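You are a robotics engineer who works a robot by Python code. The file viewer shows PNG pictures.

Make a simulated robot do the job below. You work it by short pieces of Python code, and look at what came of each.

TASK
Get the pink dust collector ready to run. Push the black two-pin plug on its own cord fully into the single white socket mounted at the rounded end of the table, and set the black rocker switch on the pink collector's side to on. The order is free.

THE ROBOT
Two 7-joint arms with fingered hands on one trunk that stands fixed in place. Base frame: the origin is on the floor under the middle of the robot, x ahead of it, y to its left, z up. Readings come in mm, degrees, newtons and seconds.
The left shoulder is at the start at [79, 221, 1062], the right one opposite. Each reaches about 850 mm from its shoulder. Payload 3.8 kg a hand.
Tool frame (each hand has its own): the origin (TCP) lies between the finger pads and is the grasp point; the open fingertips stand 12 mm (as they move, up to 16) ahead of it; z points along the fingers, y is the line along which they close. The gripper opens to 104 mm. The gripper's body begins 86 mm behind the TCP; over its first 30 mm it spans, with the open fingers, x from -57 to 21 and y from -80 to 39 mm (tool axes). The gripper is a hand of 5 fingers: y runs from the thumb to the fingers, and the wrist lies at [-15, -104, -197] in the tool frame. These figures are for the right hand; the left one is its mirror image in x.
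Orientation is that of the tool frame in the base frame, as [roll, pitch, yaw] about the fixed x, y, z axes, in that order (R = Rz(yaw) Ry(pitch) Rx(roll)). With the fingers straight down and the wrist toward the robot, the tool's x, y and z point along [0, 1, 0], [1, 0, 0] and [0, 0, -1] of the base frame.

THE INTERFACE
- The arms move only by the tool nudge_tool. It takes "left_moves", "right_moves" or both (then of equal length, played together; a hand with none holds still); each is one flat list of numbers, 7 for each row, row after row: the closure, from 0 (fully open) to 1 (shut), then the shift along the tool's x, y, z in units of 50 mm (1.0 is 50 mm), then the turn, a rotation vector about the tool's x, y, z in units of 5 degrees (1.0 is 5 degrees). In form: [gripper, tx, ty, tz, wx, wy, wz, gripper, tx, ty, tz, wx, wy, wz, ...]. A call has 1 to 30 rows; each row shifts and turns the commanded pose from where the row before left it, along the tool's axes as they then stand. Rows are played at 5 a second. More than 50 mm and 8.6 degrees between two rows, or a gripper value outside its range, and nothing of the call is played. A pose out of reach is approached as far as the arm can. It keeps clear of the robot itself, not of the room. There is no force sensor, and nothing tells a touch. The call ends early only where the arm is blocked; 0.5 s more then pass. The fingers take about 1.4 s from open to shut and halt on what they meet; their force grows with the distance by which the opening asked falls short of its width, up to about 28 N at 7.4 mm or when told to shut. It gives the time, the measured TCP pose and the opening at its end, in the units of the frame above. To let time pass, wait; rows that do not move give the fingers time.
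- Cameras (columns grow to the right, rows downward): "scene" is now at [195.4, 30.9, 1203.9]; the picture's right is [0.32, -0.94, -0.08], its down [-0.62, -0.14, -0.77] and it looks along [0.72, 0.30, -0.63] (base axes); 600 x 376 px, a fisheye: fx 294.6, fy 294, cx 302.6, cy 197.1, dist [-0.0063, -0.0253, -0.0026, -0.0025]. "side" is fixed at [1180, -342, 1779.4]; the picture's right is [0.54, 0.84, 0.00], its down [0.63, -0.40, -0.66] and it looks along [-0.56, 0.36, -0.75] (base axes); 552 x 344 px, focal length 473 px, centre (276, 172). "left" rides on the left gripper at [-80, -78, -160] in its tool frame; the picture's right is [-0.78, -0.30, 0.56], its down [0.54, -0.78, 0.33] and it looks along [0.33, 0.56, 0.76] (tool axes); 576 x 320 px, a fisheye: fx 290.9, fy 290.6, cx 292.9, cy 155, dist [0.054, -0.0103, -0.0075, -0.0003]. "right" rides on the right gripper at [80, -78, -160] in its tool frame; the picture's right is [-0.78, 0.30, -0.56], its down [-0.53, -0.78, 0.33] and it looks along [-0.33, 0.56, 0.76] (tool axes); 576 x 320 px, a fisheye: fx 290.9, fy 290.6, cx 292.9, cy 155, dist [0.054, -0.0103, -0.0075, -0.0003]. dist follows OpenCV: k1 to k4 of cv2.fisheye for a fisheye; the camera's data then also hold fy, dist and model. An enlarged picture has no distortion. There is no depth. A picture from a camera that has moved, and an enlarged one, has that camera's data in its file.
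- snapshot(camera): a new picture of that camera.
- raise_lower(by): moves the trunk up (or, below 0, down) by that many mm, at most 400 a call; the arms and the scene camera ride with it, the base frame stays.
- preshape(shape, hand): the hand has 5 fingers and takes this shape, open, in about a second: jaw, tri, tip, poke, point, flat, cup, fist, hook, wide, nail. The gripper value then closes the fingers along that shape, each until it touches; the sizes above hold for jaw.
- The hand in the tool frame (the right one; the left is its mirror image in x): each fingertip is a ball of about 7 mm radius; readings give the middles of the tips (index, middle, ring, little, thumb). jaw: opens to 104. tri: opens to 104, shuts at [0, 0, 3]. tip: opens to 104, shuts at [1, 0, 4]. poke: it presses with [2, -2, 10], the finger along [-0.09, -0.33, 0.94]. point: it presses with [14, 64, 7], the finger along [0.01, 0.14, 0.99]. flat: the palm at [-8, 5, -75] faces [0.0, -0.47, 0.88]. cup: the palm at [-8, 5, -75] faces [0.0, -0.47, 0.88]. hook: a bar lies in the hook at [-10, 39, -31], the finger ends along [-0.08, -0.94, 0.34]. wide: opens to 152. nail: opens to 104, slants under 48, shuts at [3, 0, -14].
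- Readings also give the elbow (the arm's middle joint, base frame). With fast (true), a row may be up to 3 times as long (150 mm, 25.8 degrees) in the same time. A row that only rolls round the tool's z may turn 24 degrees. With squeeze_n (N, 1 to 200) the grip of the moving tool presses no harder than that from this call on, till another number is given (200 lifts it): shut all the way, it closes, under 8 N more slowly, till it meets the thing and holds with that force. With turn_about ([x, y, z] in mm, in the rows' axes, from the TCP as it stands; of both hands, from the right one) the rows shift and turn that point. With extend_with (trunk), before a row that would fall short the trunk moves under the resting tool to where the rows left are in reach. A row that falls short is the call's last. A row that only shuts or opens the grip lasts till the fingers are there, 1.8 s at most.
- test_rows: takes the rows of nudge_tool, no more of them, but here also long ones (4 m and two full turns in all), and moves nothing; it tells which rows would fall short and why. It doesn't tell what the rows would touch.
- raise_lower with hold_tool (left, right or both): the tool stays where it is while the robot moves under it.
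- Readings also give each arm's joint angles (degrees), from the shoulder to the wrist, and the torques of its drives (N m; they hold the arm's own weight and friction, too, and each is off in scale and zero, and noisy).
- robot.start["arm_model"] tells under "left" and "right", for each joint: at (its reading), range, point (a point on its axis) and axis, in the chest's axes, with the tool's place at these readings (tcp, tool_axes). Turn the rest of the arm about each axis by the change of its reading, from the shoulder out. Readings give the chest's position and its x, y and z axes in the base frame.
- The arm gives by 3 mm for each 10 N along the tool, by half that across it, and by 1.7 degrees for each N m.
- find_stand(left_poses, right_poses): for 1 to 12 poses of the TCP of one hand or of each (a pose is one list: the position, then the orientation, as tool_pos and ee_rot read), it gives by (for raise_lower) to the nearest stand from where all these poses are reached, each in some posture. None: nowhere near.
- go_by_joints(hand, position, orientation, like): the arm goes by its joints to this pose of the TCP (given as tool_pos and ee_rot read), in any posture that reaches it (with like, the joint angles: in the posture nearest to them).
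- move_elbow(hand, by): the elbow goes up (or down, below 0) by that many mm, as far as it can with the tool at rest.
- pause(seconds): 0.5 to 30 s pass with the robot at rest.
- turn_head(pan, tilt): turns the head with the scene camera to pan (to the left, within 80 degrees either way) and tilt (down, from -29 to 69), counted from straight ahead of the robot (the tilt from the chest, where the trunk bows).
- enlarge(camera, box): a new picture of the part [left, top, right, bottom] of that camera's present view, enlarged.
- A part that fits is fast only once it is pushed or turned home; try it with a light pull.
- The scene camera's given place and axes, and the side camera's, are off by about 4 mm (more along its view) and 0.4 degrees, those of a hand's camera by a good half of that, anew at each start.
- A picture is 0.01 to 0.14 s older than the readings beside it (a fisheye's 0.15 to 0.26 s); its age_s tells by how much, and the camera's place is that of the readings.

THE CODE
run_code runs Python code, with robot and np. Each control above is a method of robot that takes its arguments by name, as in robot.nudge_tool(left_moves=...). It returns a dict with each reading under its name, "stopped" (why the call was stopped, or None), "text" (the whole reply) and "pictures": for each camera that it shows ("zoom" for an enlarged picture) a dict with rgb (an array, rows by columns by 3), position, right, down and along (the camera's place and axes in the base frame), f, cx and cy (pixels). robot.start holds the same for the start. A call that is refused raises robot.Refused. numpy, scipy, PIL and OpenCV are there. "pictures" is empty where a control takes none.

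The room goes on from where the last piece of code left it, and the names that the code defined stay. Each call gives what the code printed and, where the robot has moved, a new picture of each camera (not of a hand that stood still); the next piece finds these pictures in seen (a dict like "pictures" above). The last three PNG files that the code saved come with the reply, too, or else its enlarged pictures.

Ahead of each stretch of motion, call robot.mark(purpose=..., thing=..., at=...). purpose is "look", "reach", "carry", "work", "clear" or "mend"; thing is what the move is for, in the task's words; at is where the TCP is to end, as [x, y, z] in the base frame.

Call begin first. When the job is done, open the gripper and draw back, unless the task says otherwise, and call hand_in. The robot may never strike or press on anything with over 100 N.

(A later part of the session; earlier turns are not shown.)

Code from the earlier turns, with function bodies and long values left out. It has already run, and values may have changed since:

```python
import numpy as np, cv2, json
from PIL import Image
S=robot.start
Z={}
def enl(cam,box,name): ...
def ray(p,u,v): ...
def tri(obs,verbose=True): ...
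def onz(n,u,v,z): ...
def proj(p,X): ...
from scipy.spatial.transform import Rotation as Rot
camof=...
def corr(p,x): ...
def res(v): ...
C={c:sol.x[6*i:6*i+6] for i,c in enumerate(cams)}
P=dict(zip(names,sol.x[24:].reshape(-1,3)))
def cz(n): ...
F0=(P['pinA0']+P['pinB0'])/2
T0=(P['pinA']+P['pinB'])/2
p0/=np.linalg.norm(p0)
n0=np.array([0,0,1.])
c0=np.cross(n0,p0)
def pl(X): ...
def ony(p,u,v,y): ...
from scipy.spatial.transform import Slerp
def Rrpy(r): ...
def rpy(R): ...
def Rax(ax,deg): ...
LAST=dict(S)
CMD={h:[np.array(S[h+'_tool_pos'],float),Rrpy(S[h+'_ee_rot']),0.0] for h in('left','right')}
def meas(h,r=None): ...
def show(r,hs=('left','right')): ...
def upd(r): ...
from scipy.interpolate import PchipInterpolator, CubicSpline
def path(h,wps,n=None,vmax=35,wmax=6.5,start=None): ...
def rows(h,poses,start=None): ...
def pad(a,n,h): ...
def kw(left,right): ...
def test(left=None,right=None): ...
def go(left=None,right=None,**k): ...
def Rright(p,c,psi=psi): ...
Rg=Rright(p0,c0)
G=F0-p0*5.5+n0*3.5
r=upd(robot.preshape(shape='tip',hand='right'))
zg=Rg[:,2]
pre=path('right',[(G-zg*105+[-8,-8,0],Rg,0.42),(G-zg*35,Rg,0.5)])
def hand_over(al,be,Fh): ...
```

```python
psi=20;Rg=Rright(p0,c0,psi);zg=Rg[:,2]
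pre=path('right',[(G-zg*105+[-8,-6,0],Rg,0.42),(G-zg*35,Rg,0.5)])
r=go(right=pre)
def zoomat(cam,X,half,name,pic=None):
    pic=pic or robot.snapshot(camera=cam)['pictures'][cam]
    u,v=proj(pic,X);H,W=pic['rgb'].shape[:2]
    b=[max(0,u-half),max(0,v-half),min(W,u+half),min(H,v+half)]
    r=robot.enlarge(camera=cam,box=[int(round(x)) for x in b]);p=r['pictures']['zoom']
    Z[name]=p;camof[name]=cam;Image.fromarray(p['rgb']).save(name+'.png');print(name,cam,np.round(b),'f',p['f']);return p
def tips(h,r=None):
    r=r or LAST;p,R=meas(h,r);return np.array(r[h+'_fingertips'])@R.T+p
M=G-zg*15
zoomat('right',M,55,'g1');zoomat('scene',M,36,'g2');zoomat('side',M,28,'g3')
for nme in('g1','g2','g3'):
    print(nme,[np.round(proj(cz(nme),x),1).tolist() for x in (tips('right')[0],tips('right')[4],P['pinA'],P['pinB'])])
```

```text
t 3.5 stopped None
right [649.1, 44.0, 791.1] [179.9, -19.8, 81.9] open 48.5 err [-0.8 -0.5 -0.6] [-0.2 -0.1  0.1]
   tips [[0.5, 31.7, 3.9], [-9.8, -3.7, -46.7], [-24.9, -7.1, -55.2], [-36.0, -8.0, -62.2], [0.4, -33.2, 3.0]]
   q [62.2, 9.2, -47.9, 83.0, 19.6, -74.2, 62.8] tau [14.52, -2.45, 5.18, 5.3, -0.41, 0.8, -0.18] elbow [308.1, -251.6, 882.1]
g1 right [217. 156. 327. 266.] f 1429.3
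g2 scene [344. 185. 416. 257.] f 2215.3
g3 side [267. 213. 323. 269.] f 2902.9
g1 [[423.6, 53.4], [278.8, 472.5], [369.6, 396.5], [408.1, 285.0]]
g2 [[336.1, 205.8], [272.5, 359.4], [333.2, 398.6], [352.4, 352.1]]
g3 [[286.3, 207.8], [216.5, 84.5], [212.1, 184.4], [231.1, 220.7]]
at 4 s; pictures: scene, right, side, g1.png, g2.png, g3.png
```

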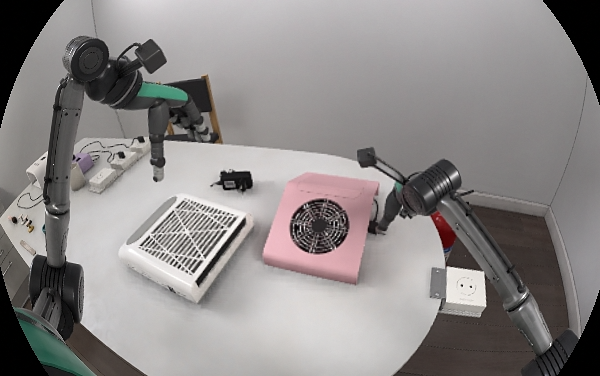

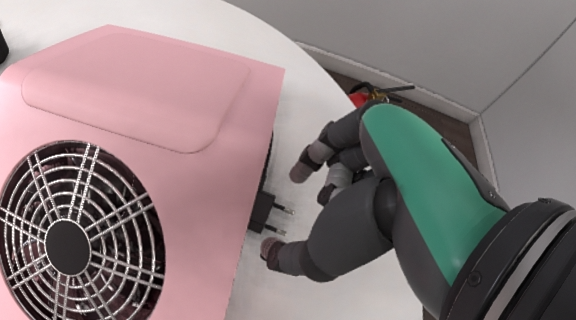

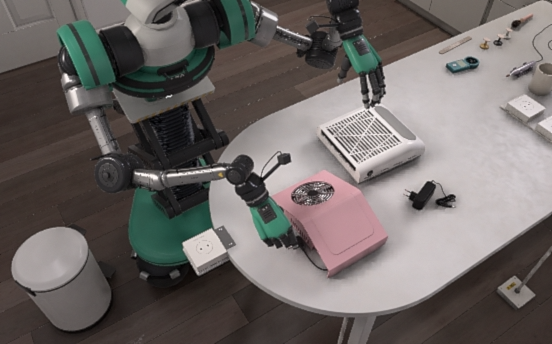

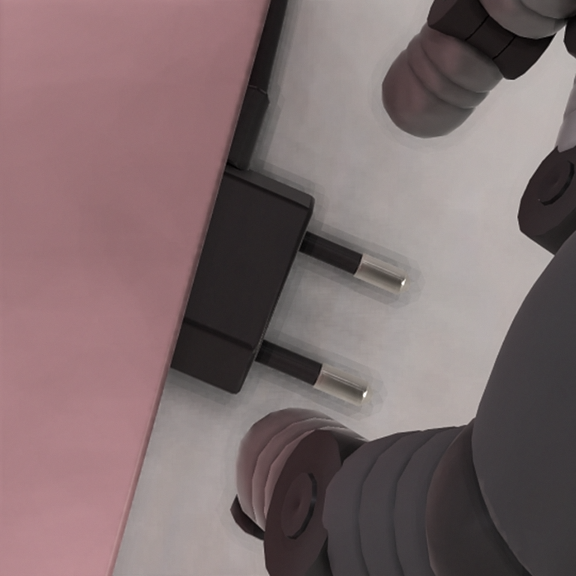

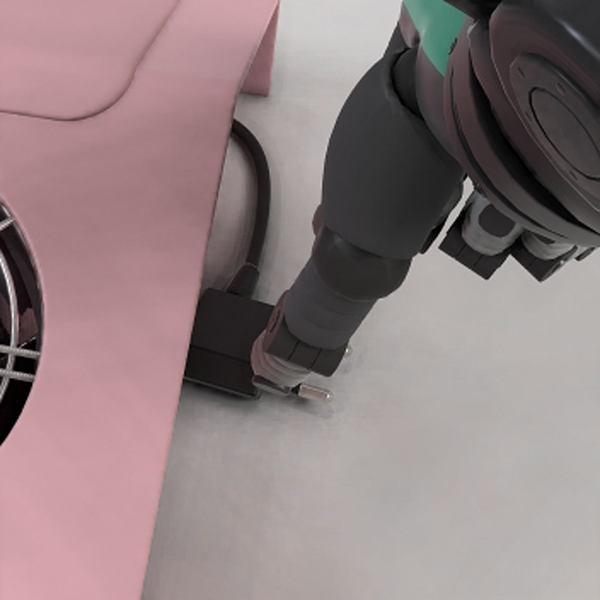

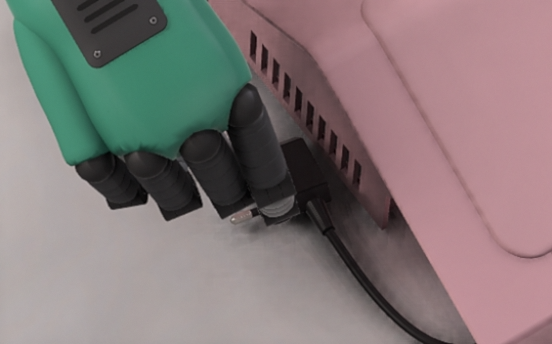

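```python
r=robot.snapshot(camera='right');print({k:v for k,v in r.items() if k not in('pictures',)})
pr,Rr=meas('right')
def onplane(p,u,v,X,nrm):
    o,d=ray(p,u,v);return o+d*((X-o)@nrm)/(d@nrm)
for cam in (Z['g1'],cz('g1')):
    print('cam in tool',Rr.T@(cam['position']-pr))
    for nm,(u,v) in dict(index=(428,90),thumb=(290,461)).items():
        print(nm,np.round(Rr.T@(onplane(cam,u,v,pr+Rr[:,2]*3.5,Rr[:,2])-pr),1))
    for nm,(u,v) in dict(pinA=(368,394),pinB=(406,284),A0=(260,352),B0=(304,243),fl=(238,393),sr=(250,168)).items():
        print(nm,np.round(onz(cam,u,v,755.3),1),pl(onz(cam,u,v,755.3)))
zoomat('right',tips('right')[0],26,'g4');zoomat('right',tips('right')[4],26,'g5');zoomat('left',tips('right')[0],30,'g6')
```

```text
{'stopped': None, 'text': 'taken', 'taken': ''}
cam in tool [  79.6739426   -78.36950217 -159.3616767 ]
index [-2.  29.5  3.5]
thumb [ -0.7 -28.2   3.5]
pinA [642.1  33.8 755.3] [-18.2  -6.2  -0. ]
pinB [661.   30.8 755.3] [-18.5  12.9  -0. ]
A0 [644.4  51.4 755.3] [-0.4 -6.4 -0. ]
B0 [663.3  48.3 755.3] [-0.8 12.7 -0. ]
fl [637.5  53.3 755.3] [  0.5 -13.5  -0. ]
sr [673.5  59.5 755.3] [11.8 21.2 -0. ]
cam in tool [  79.37283183  -80.78901586 -159.40735015]
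index [-2.  26.4  3.5]
thumb [ -0.8 -31.2   3.5]
pinA [639.1  34.2 755.3] [-18.2  -9.2  -0. ]
pinB [657.9  31.3 755.3] [-18.5   9.8  -0. ]
A0 [641.4  51.8 755.3] [-0.4 -9.5 -0. ]
B0 [660.2  48.7 755.3] [-0.8  9.6 -0. ]
fl [634.5  53.7 755.3] [  0.4 -16.5  -0. ]
sr [670.4  59.9 755.3] [11.7 18.1 -0. ]
g4 right [271. 144. 323. 196.] f 2148.7
g5 right [242. 227. 294. 279.] f 2148.7
g6 left [457.   0. 517.  53.] f 1426.1
at 4 s; pictures: g4.png, g5.png, g6.png
```

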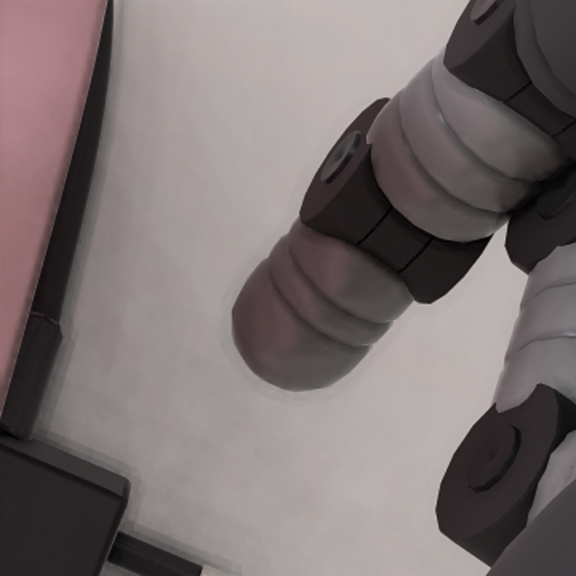

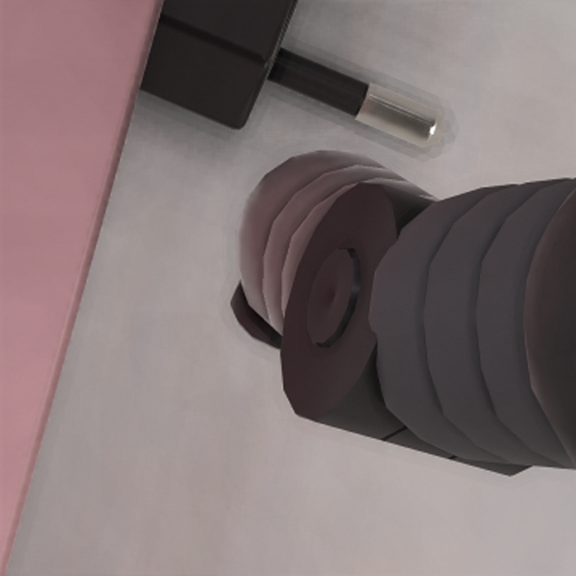

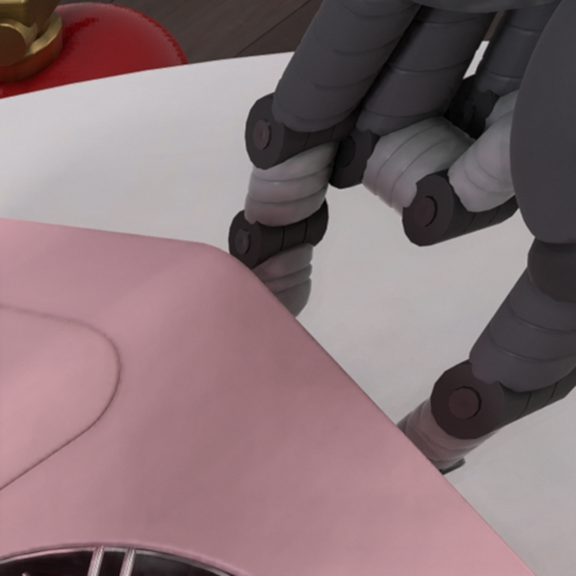

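```python
ball=F0-p0*5.3+c0*1.5+n0*0.7
G=ball-Rg@np.array([0,0,3.5])+np.array([0.3,0.3,0.3]);print(G)
robot.mark(purpose='reach',thing='black two-pin plug',at=[float(x) for x in G])
r=go(right=path('right',[(G,Rg,0.5)],n=5))
zoomat('right',F0,45,'g1');zoomat('scene',F0,30,'g2');zoomat('side',F0,24,'g3')
print([pl(x) for x in tips('right')[[0,4]]])
```

```text
[653.20449649  55.06580296 759.59480236]
t 4.9 stopped None
right [654.6, 53.2, 762.9] [179.8, -20.1, 81.9] open 50.3 err [ 1.4 -1.9  3.3] [ 0.1 -0.2  0.1]
   tips [[0.4, 33.6, 3.6], [-9.8, -3.7, -46.7], [-24.9, -7.1, -55.2], [-36.0, -8.0, -62.2], [0.4, -34.2, 2.9]]
   q [60.9, 7.3, -48.9, 78.3, 17.8, -69.8, 62.9] tau [11.88, -3.58, 3.68, 3.23, -0.04, 0.36, -0.37] elbow [305.7, -239.2, 876.2]
g1 right [240. 170. 330. 260.] f 1761.2
g2 scene [349. 197. 409. 257.] f 2238.3
g3 side [271. 221. 319. 269.] f 3386.7
[array([ 4.4, 37. ,  4.5]), array([  4.1, -30.8,   4.9])]
at 5 s; pictures: scene, right, side, g1.png, g2.png, g3.png
```

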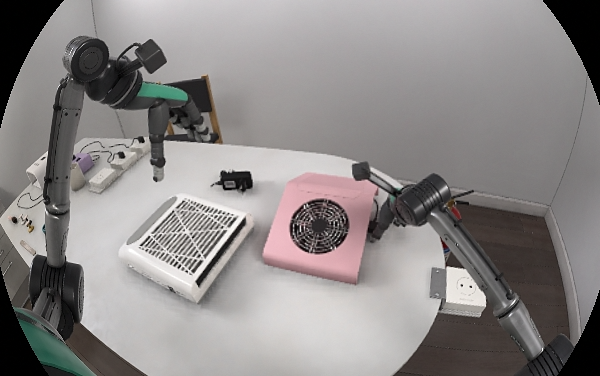

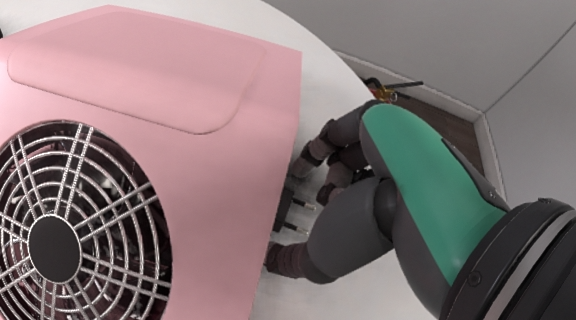

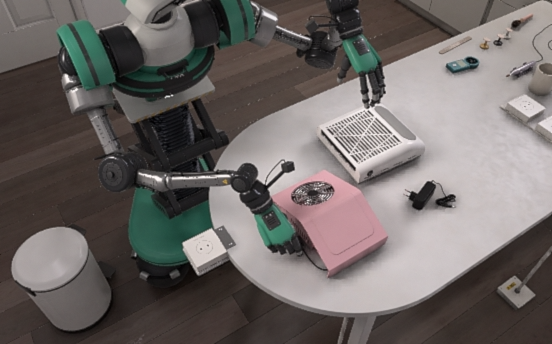

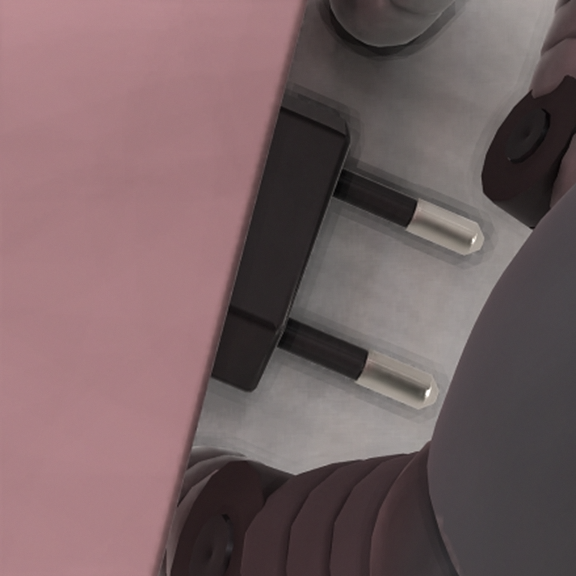

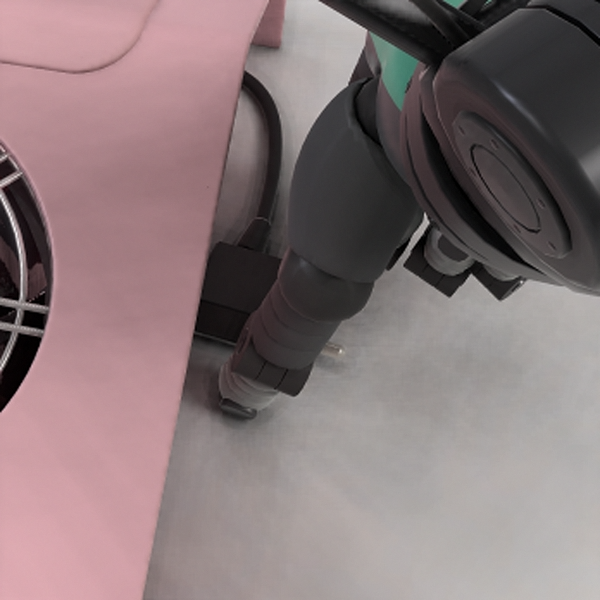

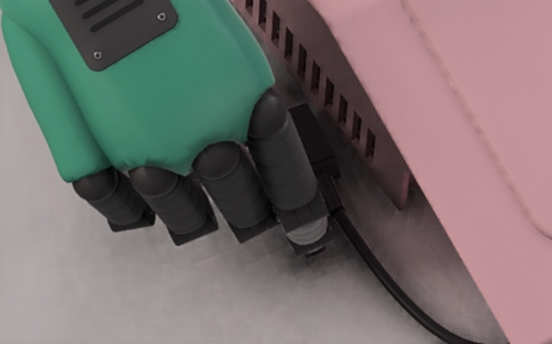

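```python
G2=G+np.array([0,-0.3,2.3])
r=go(right=[(G2,Rg,0.56),(G2,Rg,1.0)],squeeze_n=16)
zoomat('right',F0,45,'g1');zoomat('scene',F0,30,'g2');zoomat('side',F0,24,'g3')
print([pl(x) for x in tips('right')[[0,4]]])
```

```text
t 6.0 stopped None
right [653.6, 54.3, 761.4] [179.7, -19.9, 81.9] open 34.1 err [ 0.4 -0.5 -0.5] [-0.1 -0.3  0. ]
   tips [[1.2, 22.0, 2.6], [-9.7, -2.7, -53.9], [-24.2, -7.1, -61.2], [-36.0, -6.6, -66.9], [0.2, -21.9, 1.8]]
   q [60.9, 7.3, -49.0, 78.5, 17.5, -69.8, 63.1] tau [12.94, -2.24, 3.92, 3.87, -0.28, 0.45, -0.28] elbow [306.0, -236.2, 874.1]
g1 right [241. 170. 331. 260.] f 1761.2
g2 scene [349. 197. 409. 257.] f 2238.3
g3 side [271. 221. 319. 269.] f 3386.7
[array([ 5.8, 24.3,  4.2]), array([  4.5, -19.6,   4.4])]
at 6 s; pictures: scene, right, side, g1.png, g2.png, g3.png
```

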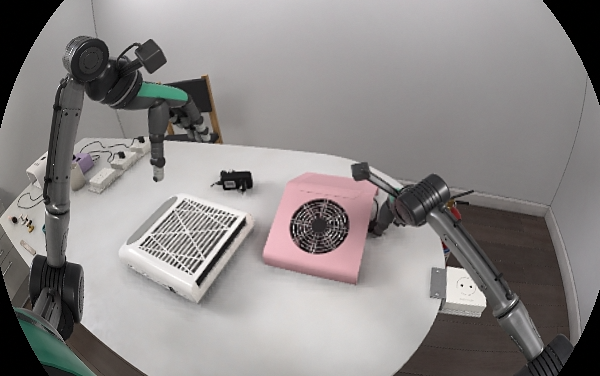

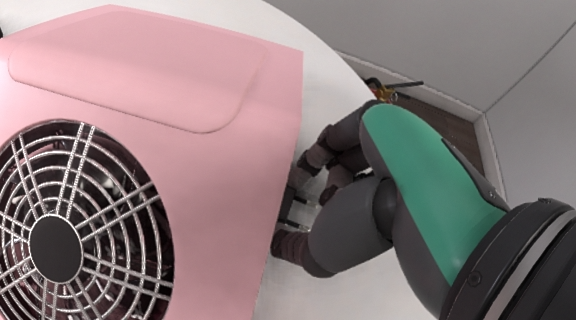

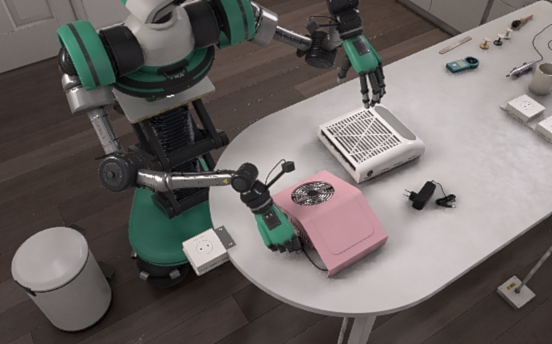

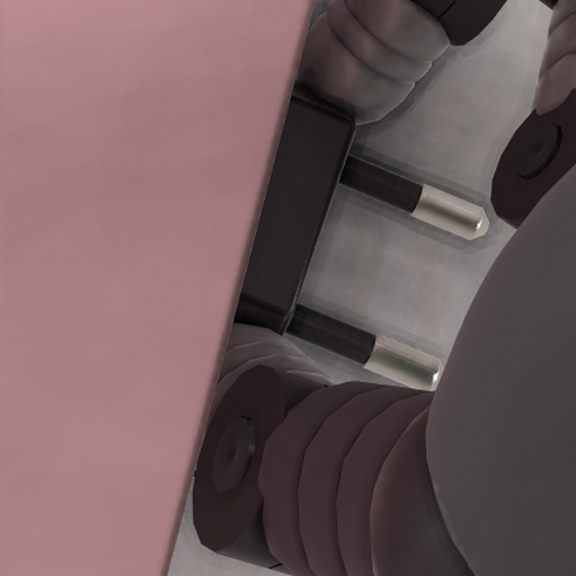

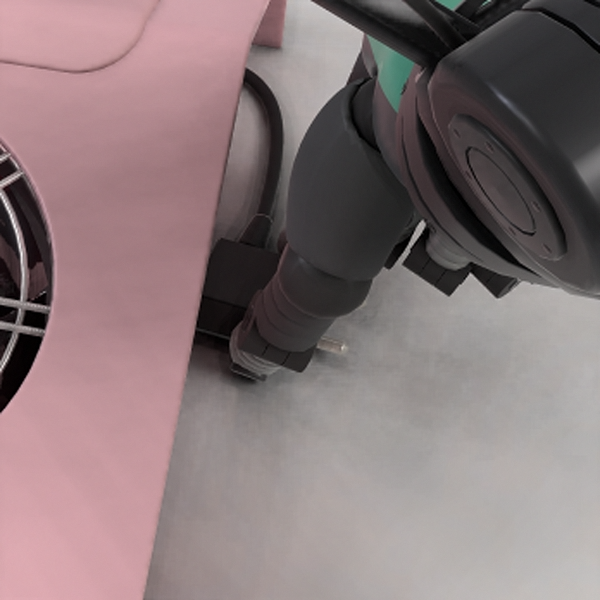

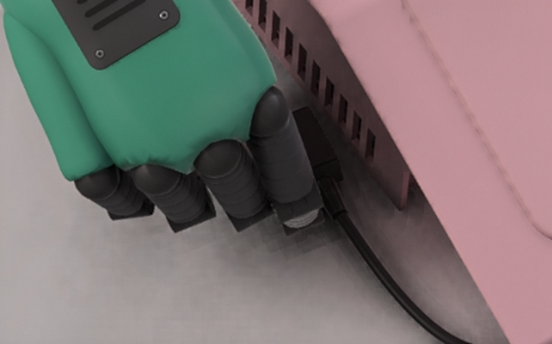

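```python
robot.mark(purpose='carry',thing='black two-pin plug',at=[600.,-30.,850.])
A=G2+np.array([-8,-45,20])
r=go(right=path('right',[(G2+[-1,-9,5],Rg,1.0),(A,Rg,1.0)],n=7))
pr,Rr=meas('right')
zoomat('right',pr+Rr[:,2]*3,45,'g1');zoomat('scene',pr,30,'g2');zoomat('side',pr+[30,30,0],45,'g3')
```

```text
t 7.9 stopped None
right [645.4, 9.3, 781.6] [179.8, -19.8, 81.8] open 8.4 err [ 0.2 -0.5 -0.3] [-0.2 -0.2 -0. ]
   tips [[0.8, 13.0, 4.1], [-8.3, -3.4, -47.2], [-25.1, -7.0, -55.1], [-35.9, -8.0, -60.9], [0.1, -10.3, 3.3]]
   q [59.6, 14.8, -46.7, 87.3, 21.9, -73.1, 61.5] tau [14.3, -2.38, 5.28, 4.72, -0.35, 0.71, -0.22] elbow [300.2, -274.0, 874.1]
g1 right [238. 166. 328. 256.] f 1768.5
g2 scene [369. 193. 429. 253.] f 2238.3
g3 side [252. 203. 342. 293.] f 1806.3
at 8 s; pictures: scene, right, side, g1.png, g2.png, g3.png
```

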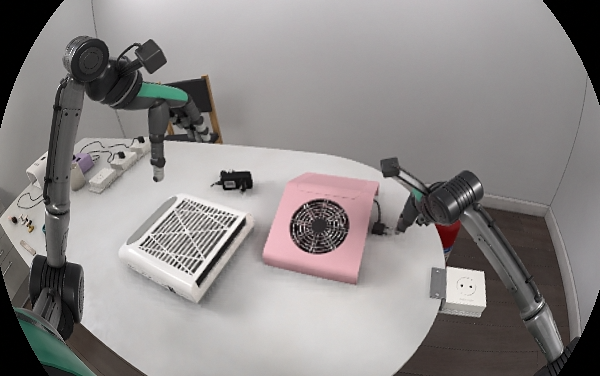

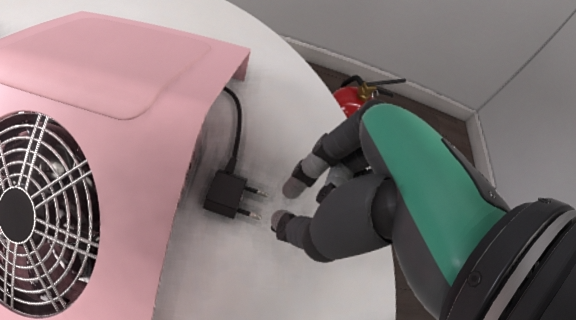

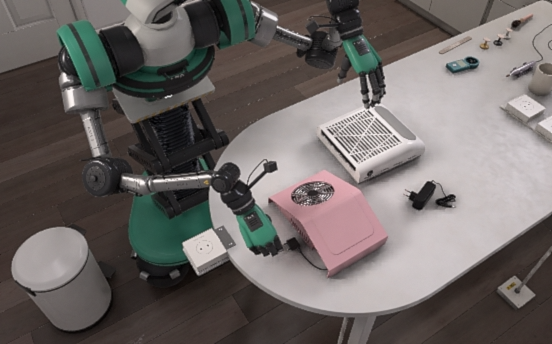

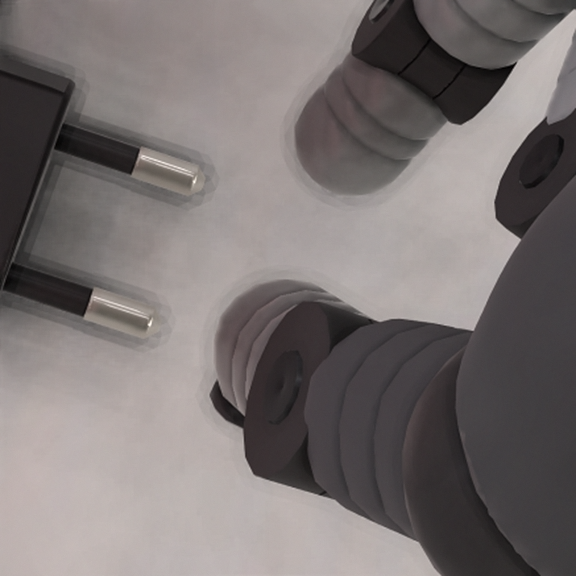

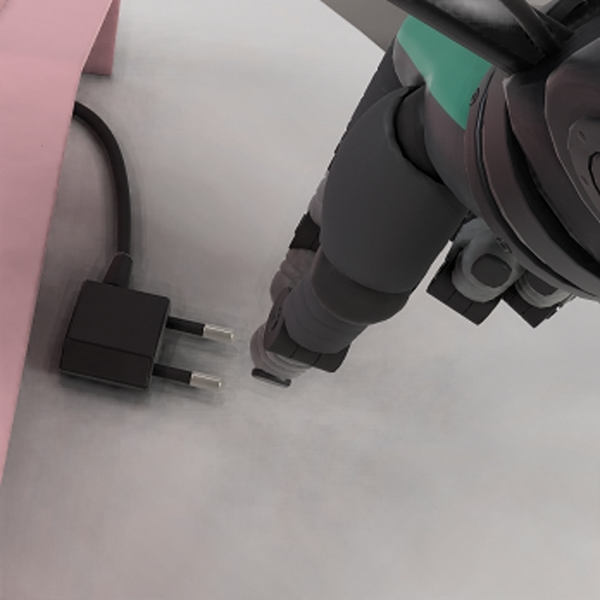

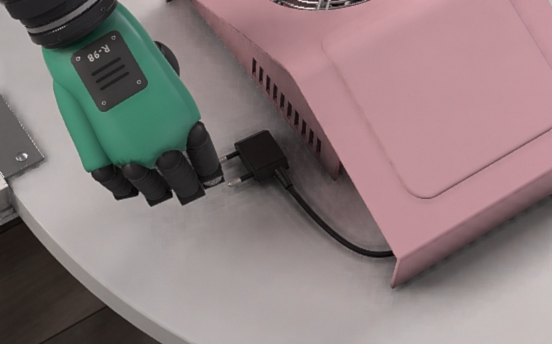

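```python
zoomat('right',[650,40,756],45,'g4')
A1=tri([(cz('g1'),155,324),(cz('g2'),221,383)]);B1=tri([(cz('g1'),203,182),(cz('g2'),233,336),(cz('g3'),228,184)])
A0=tri([(cz('g1'),8,276),(cz('g2'),156,370)]);B0=tri([(cz('g1'),60,135),(cz('g2'),168,323)])
for im,pts in(('g1',[(155,324),(203,182),(8,276),(60,135)]),('g2',[(221,383),(233,336),(156,370),(168,323)])):
    print(im,[np.round(onz(cz(im),u,v,755.3),1).tolist() for u,v in pts])
robot.mark(purpose='mend',thing='black two-pin plug',at=[652.,42.,755.])
r=upd(robot.preshape(shape='nail',hand='right'));CMD['right'][2]=0.0;show(r,['right'])
```

```text
g4 right [193. 160. 283. 250.] f 1730.5
[641.9  22.1 755. ] [0.6, 0.6]
[659.6  20.5 756.6] [1.0, 1.1, 0.4]
[643.9  39.7 753.3] [0.1, 0.1]
[663.7  38.5 752.4] [0.1, 0.1]
g1 [[641.9, 21.6, 755.3], [661.1, 19.7, 755.3], [643.2, 39.8, 755.3], [662.3, 38.4, 755.3]]
g2 [[641.5, 22.6, 755.3], [660.0, 21.3, 755.3], [641.9, 39.6, 755.3], [660.6, 38.6, 755.3]]
t 8.9 stopped None
right [645.4, 9.5, 781.6] [179.8, -19.8, 81.8] open 94.6 err [ 0.2 -0.3 -0.3] [-0.2 -0.2 -0. ]
   tips [[0.3, 54.0, 3.9], [-8.3, -3.4, -47.2], [-25.1, -7.0, -55.1], [-35.9, -8.0, -60.9], [0.1, -54.5, 3.5]]
   q [59.6, 14.7, -46.7, 87.3, 21.9, -73.1, 61.4] tau [14.2, -2.05, 5.4, 4.82, -0.34, 0.75, -0.17] elbow [300.2, -274.0, 874.1]
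at 9 s; pictures: scene, right, side, g4.png
```

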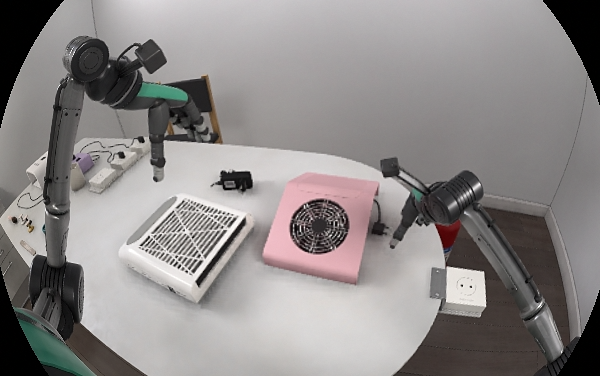

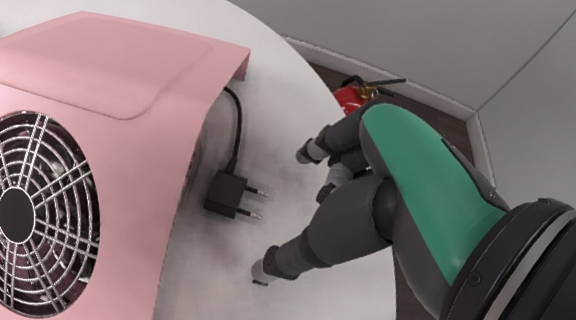

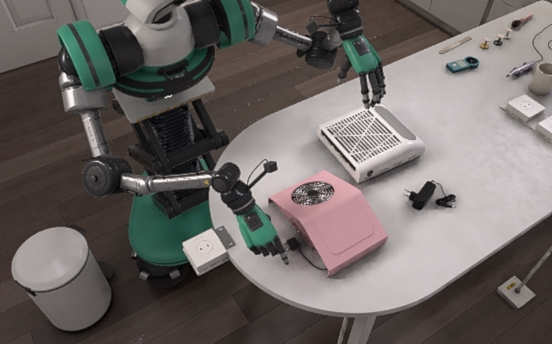

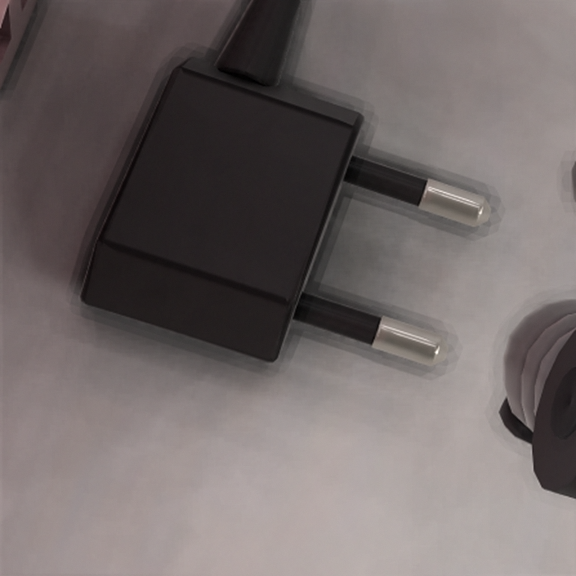

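```python
F0=np.array([652.0,39.2,757.]);p0=np.array([-0.066,-0.998,0]);p0/=np.linalg.norm(p0);c0=np.cross(n0,p0)
psi=5;Rg=Rright(p0,c0,psi);zg=Rg[:,2]
G=F0-p0*5.0+c0*0.8+n0*1.0-Rg@np.array([0.8,0,2.0]);print(G)
robot.mark(purpose='mend',thing='black two-pin plug',at=[float(x) for x in G])
pre=path('right',[(G-zg*12,Rg,0.56)],n=6)
pre=[(a,b,min(0.56,0.14*(i+1))) for i,(a,b,c) in enumerate(pre)]
r=go(right=pre)
zoomat('right',F0,45,'g1');zoomat('scene',F0,30,'g2');zoomat('side',F0,24,'g3')
print([pl(x) for x in tips('right')[[0,4]]])
```

```text
[653.06410484  43.16716127 759.9226648 ]
t 10.6 stopped None
right [651.9, 39.9, 771.5] [-179.9, -5.0, 85.9] open 44.9 err [-1.1 -2.2 -0.4] [ 0.   0.1 -0.3]
   tips [[1.3, 28.7, -13.3], [-9.2, -3.7, -47.8], [-25.4, -7.5, -55.8], [-36.5, -7.5, -62.4], [1.8, -28.7, -13.1]]
   q [68.1, 5.0, -54.2, 73.9, 17.8, -79.1, 55.7] tau [15.64, -3.21, 5.46, 4.32, -0.45, 0.66, -0.09] elbow [325.7, -222.4, 905.7]
g1 right [234. 167. 324. 257.] f 1763.7
g2 scene [354. 197. 414. 257.] f 2238.3
g3 side [267. 223. 315. 271.] f 3386.7
[array([ 0.7, 28.6, 27.8]), array([  1.5, -28.8,  27.8])]
at 11 s; pictures: scene, right, side, g1.png, g2.png, g3.png
```

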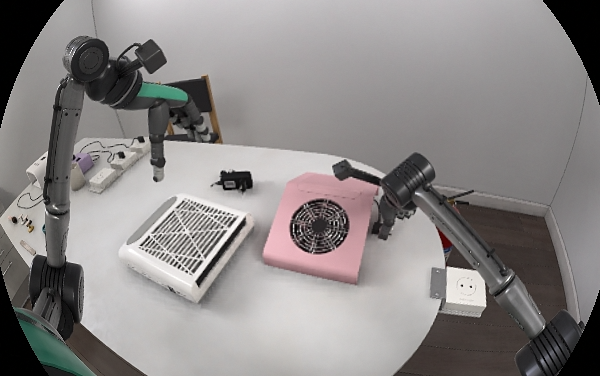

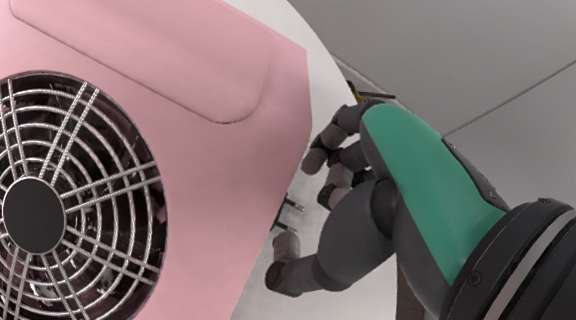

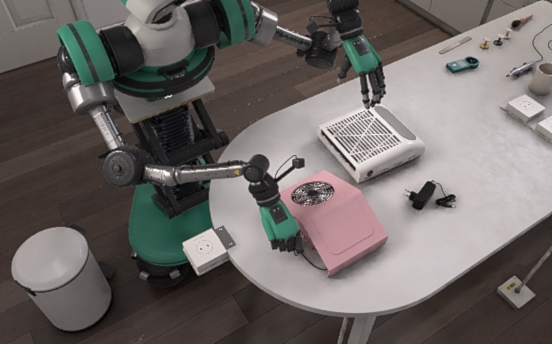

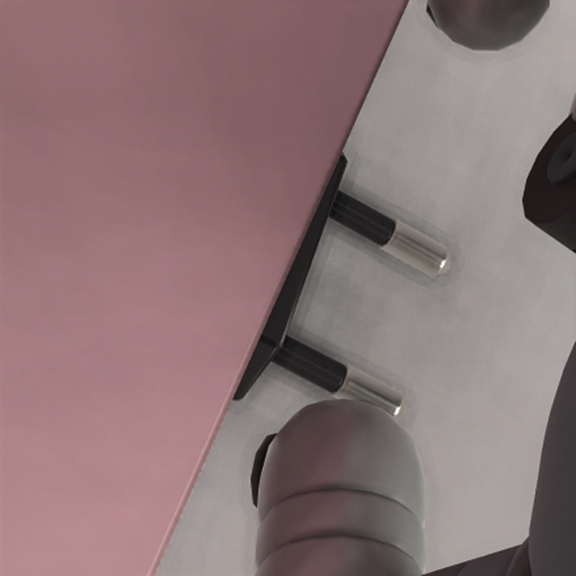

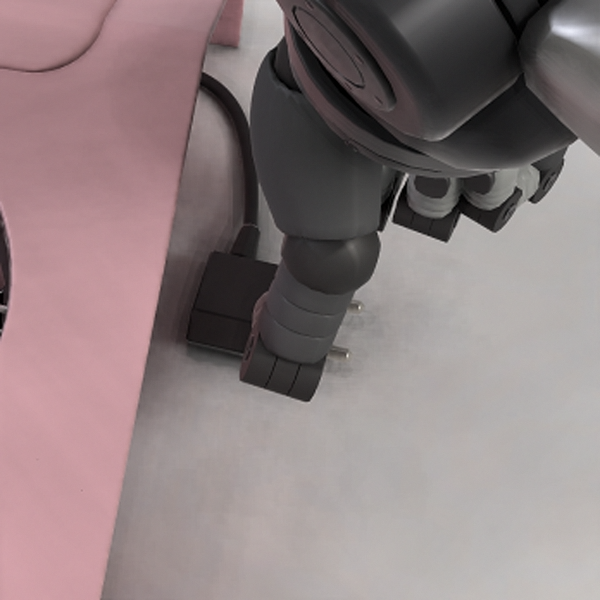

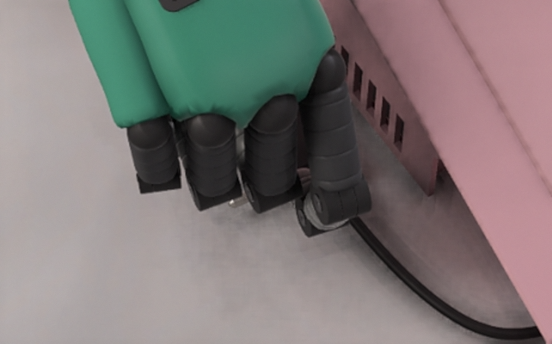

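```python
print(proj(cz('g2'),P['cRB']))
ball=F0-p0*5.0+c0*0.8+n0*1.0
G=ball-Rg@np.array([1.5,0,-13.2]);print(G)
robot.mark(purpose='mend',thing='black two-pin plug',at=[float(x) for x in G])
r=go(right=path('right',[(G,Rg,0.56)],n=6))
zoomat('right',F0,55,'g1');zoomat('scene',F0,30,'g2');zoomat('side',F0,24,'g3')
print([pl(x) for x in tips('right')[[0,4]]])
```

```text
[238.16594243  45.39335759]
[653.10550783  43.79322472 744.71949637]
t 12.1 stopped None
right [653.3, 43.5, 743.4] [-179.9, -5.0, 85.9] open 45.4 err [ 0.2 -0.3 -1.3] [ 0.   0.1 -0.3]
   tips [[0.6, 30.1, -14.0], [-8.9, -3.7, -47.2], [-24.9, -6.9, -55.7], [-36.5, -7.5, -62.4], [1.3, -32.0, -15.1]]
   q [66.3, 4.2, -55.1, 71.1, 16.1, -75.7, 56.4] tau [15.1, -3.77, 5.0, 3.99, -0.43, 0.59, -0.25] elbow [322.4, -218.6, 894.9]
g1 right [248. 151. 358. 261.] f 1445.3
g2 scene [354. 197. 414. 257.] f 2238.3
g3 side [267. 223. 315. 271.] f 3386.7
[array([ 3.6, 31.1,  0.3]), array([  4.5, -31. ,   1.6])]
at 12 s; pictures: scene, right, side, g1.png, g2.png, g3.png
```

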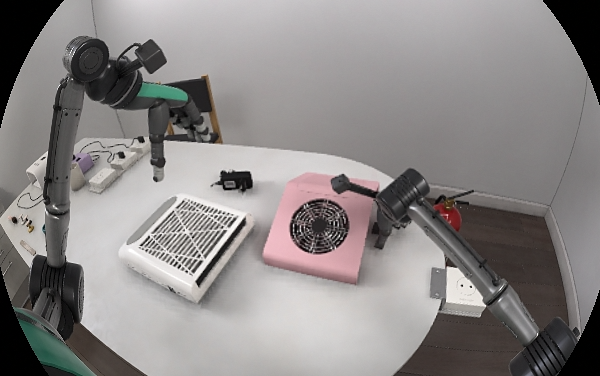

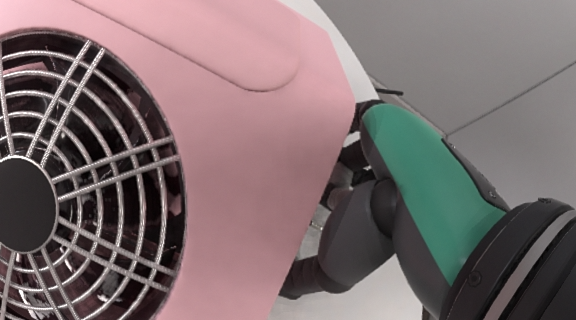

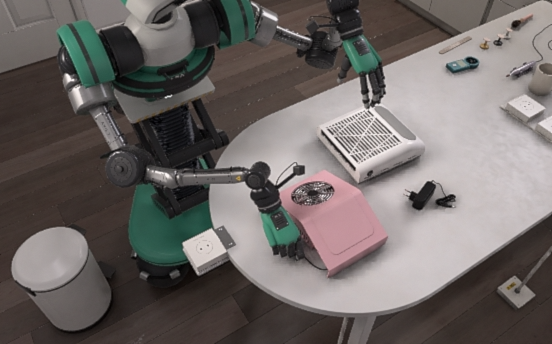

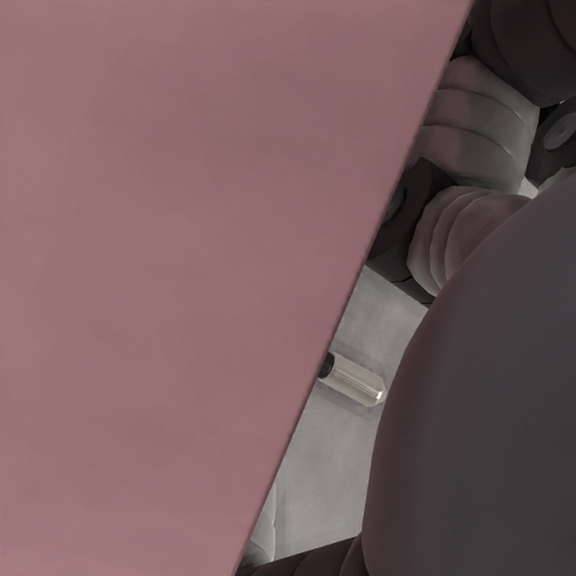

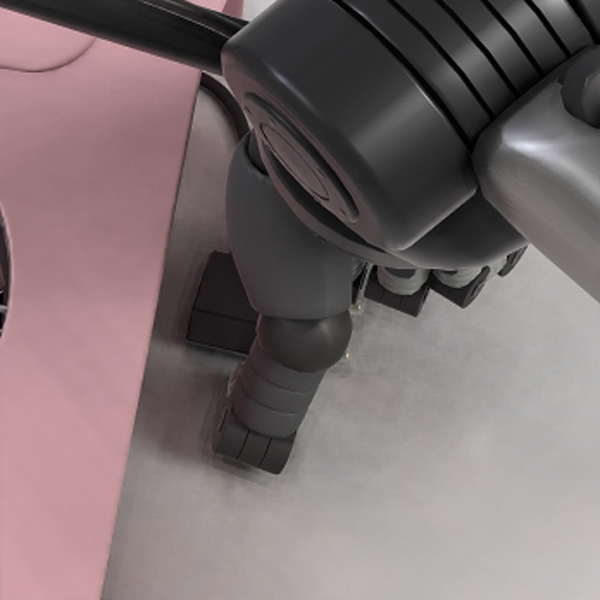

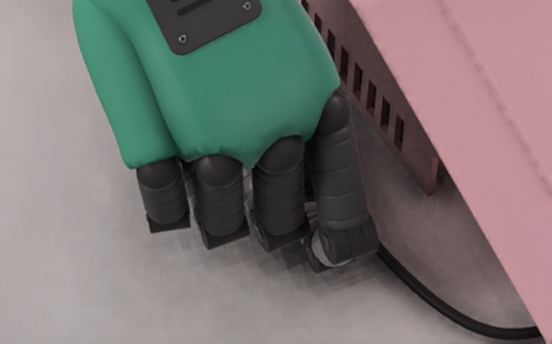

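```python
G2=G+np.array([0,0.9,-0.8])
r=go(right=[(G2,Rg,0.57),(G2,Rg,1.0)],squeeze_n=12)
zoomat('right',F0,55,'g1');zoomat('scene',F0,30,'g2');zoomat('side',F0,24,'g3')
print([pl(x) for x in tips('right')[[0,4]]])
```

```text
t 13.4 stopped None
right [652.8, 45.0, 743.2] [-179.8, -5.0, 85.9] open 30.9 err [-0.3  0.3 -0.7] [ 0.   0.2 -0.3]
   tips [[1.9, 20.9, -14.4], [-9.4, -3.9, -48.9], [-24.9, -6.7, -57.9], [-35.6, -8.6, -63.4], [1.5, -25.1, -15.4]]
   q [66.3, 4.1, -55.2, 71.0, 16.1, -75.6, 56.5] tau [15.57, -3.63, 4.95, 4.26, -0.5, 0.61, -0.16] elbow [322.4, -218.6, 894.9]
g1 right [249. 150. 359. 260.] f 1445.3
g2 scene [354. 197. 414. 257.] f 2238.3
g3 side [267. 223. 315. 271.] f 3386.7
[array([ 6.4, 21.4,  0.6]), array([  6.1, -24.6,   1.8])]
at 13 s; pictures: scene, right, side, g1.png, g2.png, g3.png
```

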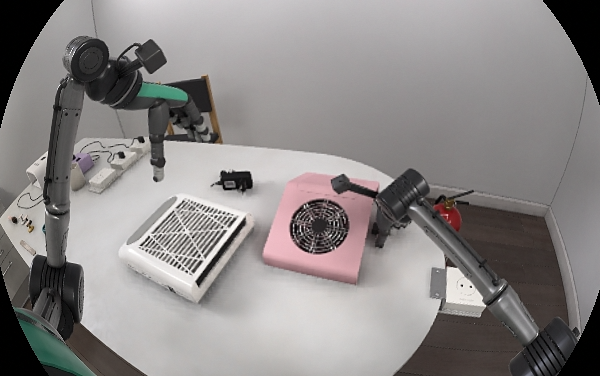

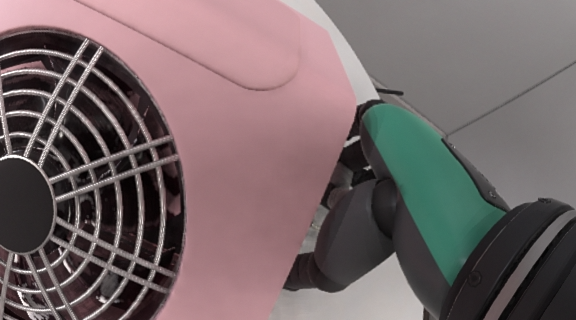

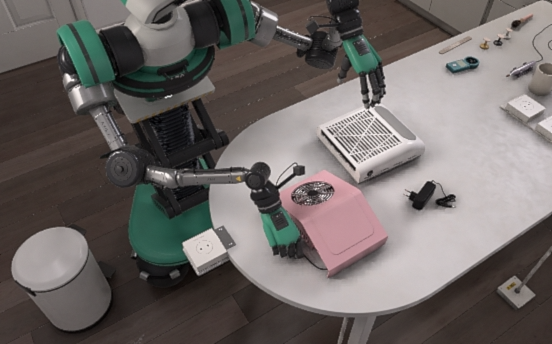

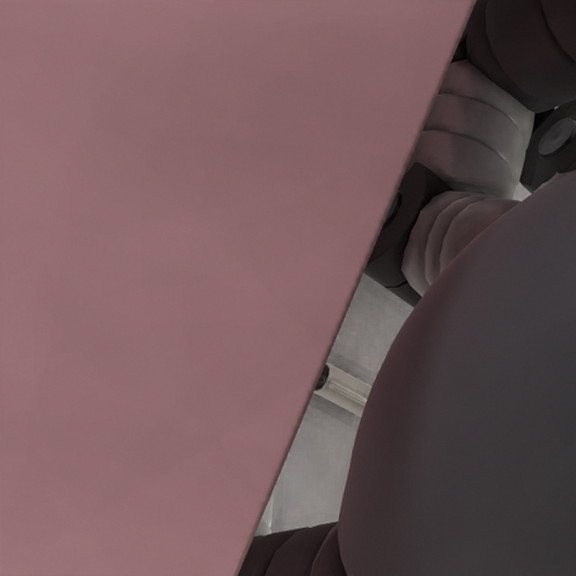

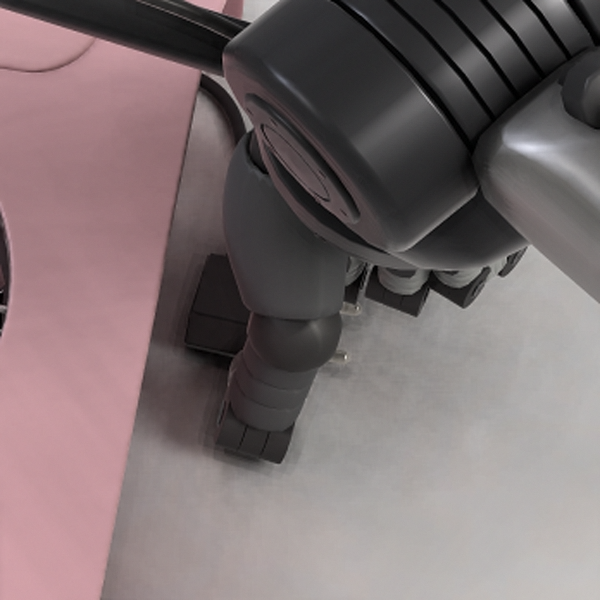

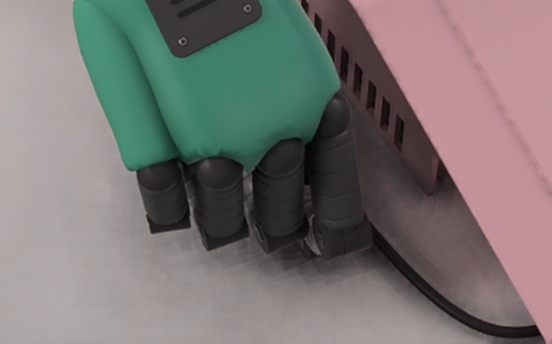

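```python
robot.mark(purpose='carry',thing='black two-pin plug',at=[600.,-30.,850.])
A=G2+np.array([-2,-20,26])
r=go(right=[(G2+d,Rg,1.0) for d in np.array([[0,0,3],[0,-1,9],[0,-4,15],[-1,-10,21],[-2,-17,25],[-2,-20,26]],float)])
pr,Rr=meas('right')
zoomat('right',pr-Rr[:,2]*14,55,'g1');zoomat('scene',pr+[0,0,14],30,'g2');zoomat('left',pr+[0,0,14],30,'g3')
```

```text
t 14.9 stopped None
right [651.5, 23.2, 770.3] [-179.9, -5.0, 85.9] open 28.1 err [ 0.4 -1.5  0.4] [ 0.   0.1 -0.3]
   tips [[2.2, 20.8, -12.7], [-8.1, -1.7, -57.5], [-24.7, -3.3, -65.8], [-36.8, -5.8, -69.3], [2.0, -23.3, -15.8]]
   q [66.6, 7.3, -53.0, 76.3, 17.9, -79.2, 54.7] tau [14.74, -3.1, 5.58, 4.86, -0.42, 0.58, -0.22] elbow [320.9, -236.1, 898.5]
g1 right [247. 149. 357. 259.] f 1448.6
g2 scene [363. 189. 423. 249.] f 2238.3
g3 left [477.   0. 537.  60.] f 1239.7
at 15 s; pictures: scene, right, side, g1.png, g2.png, g3.png
```

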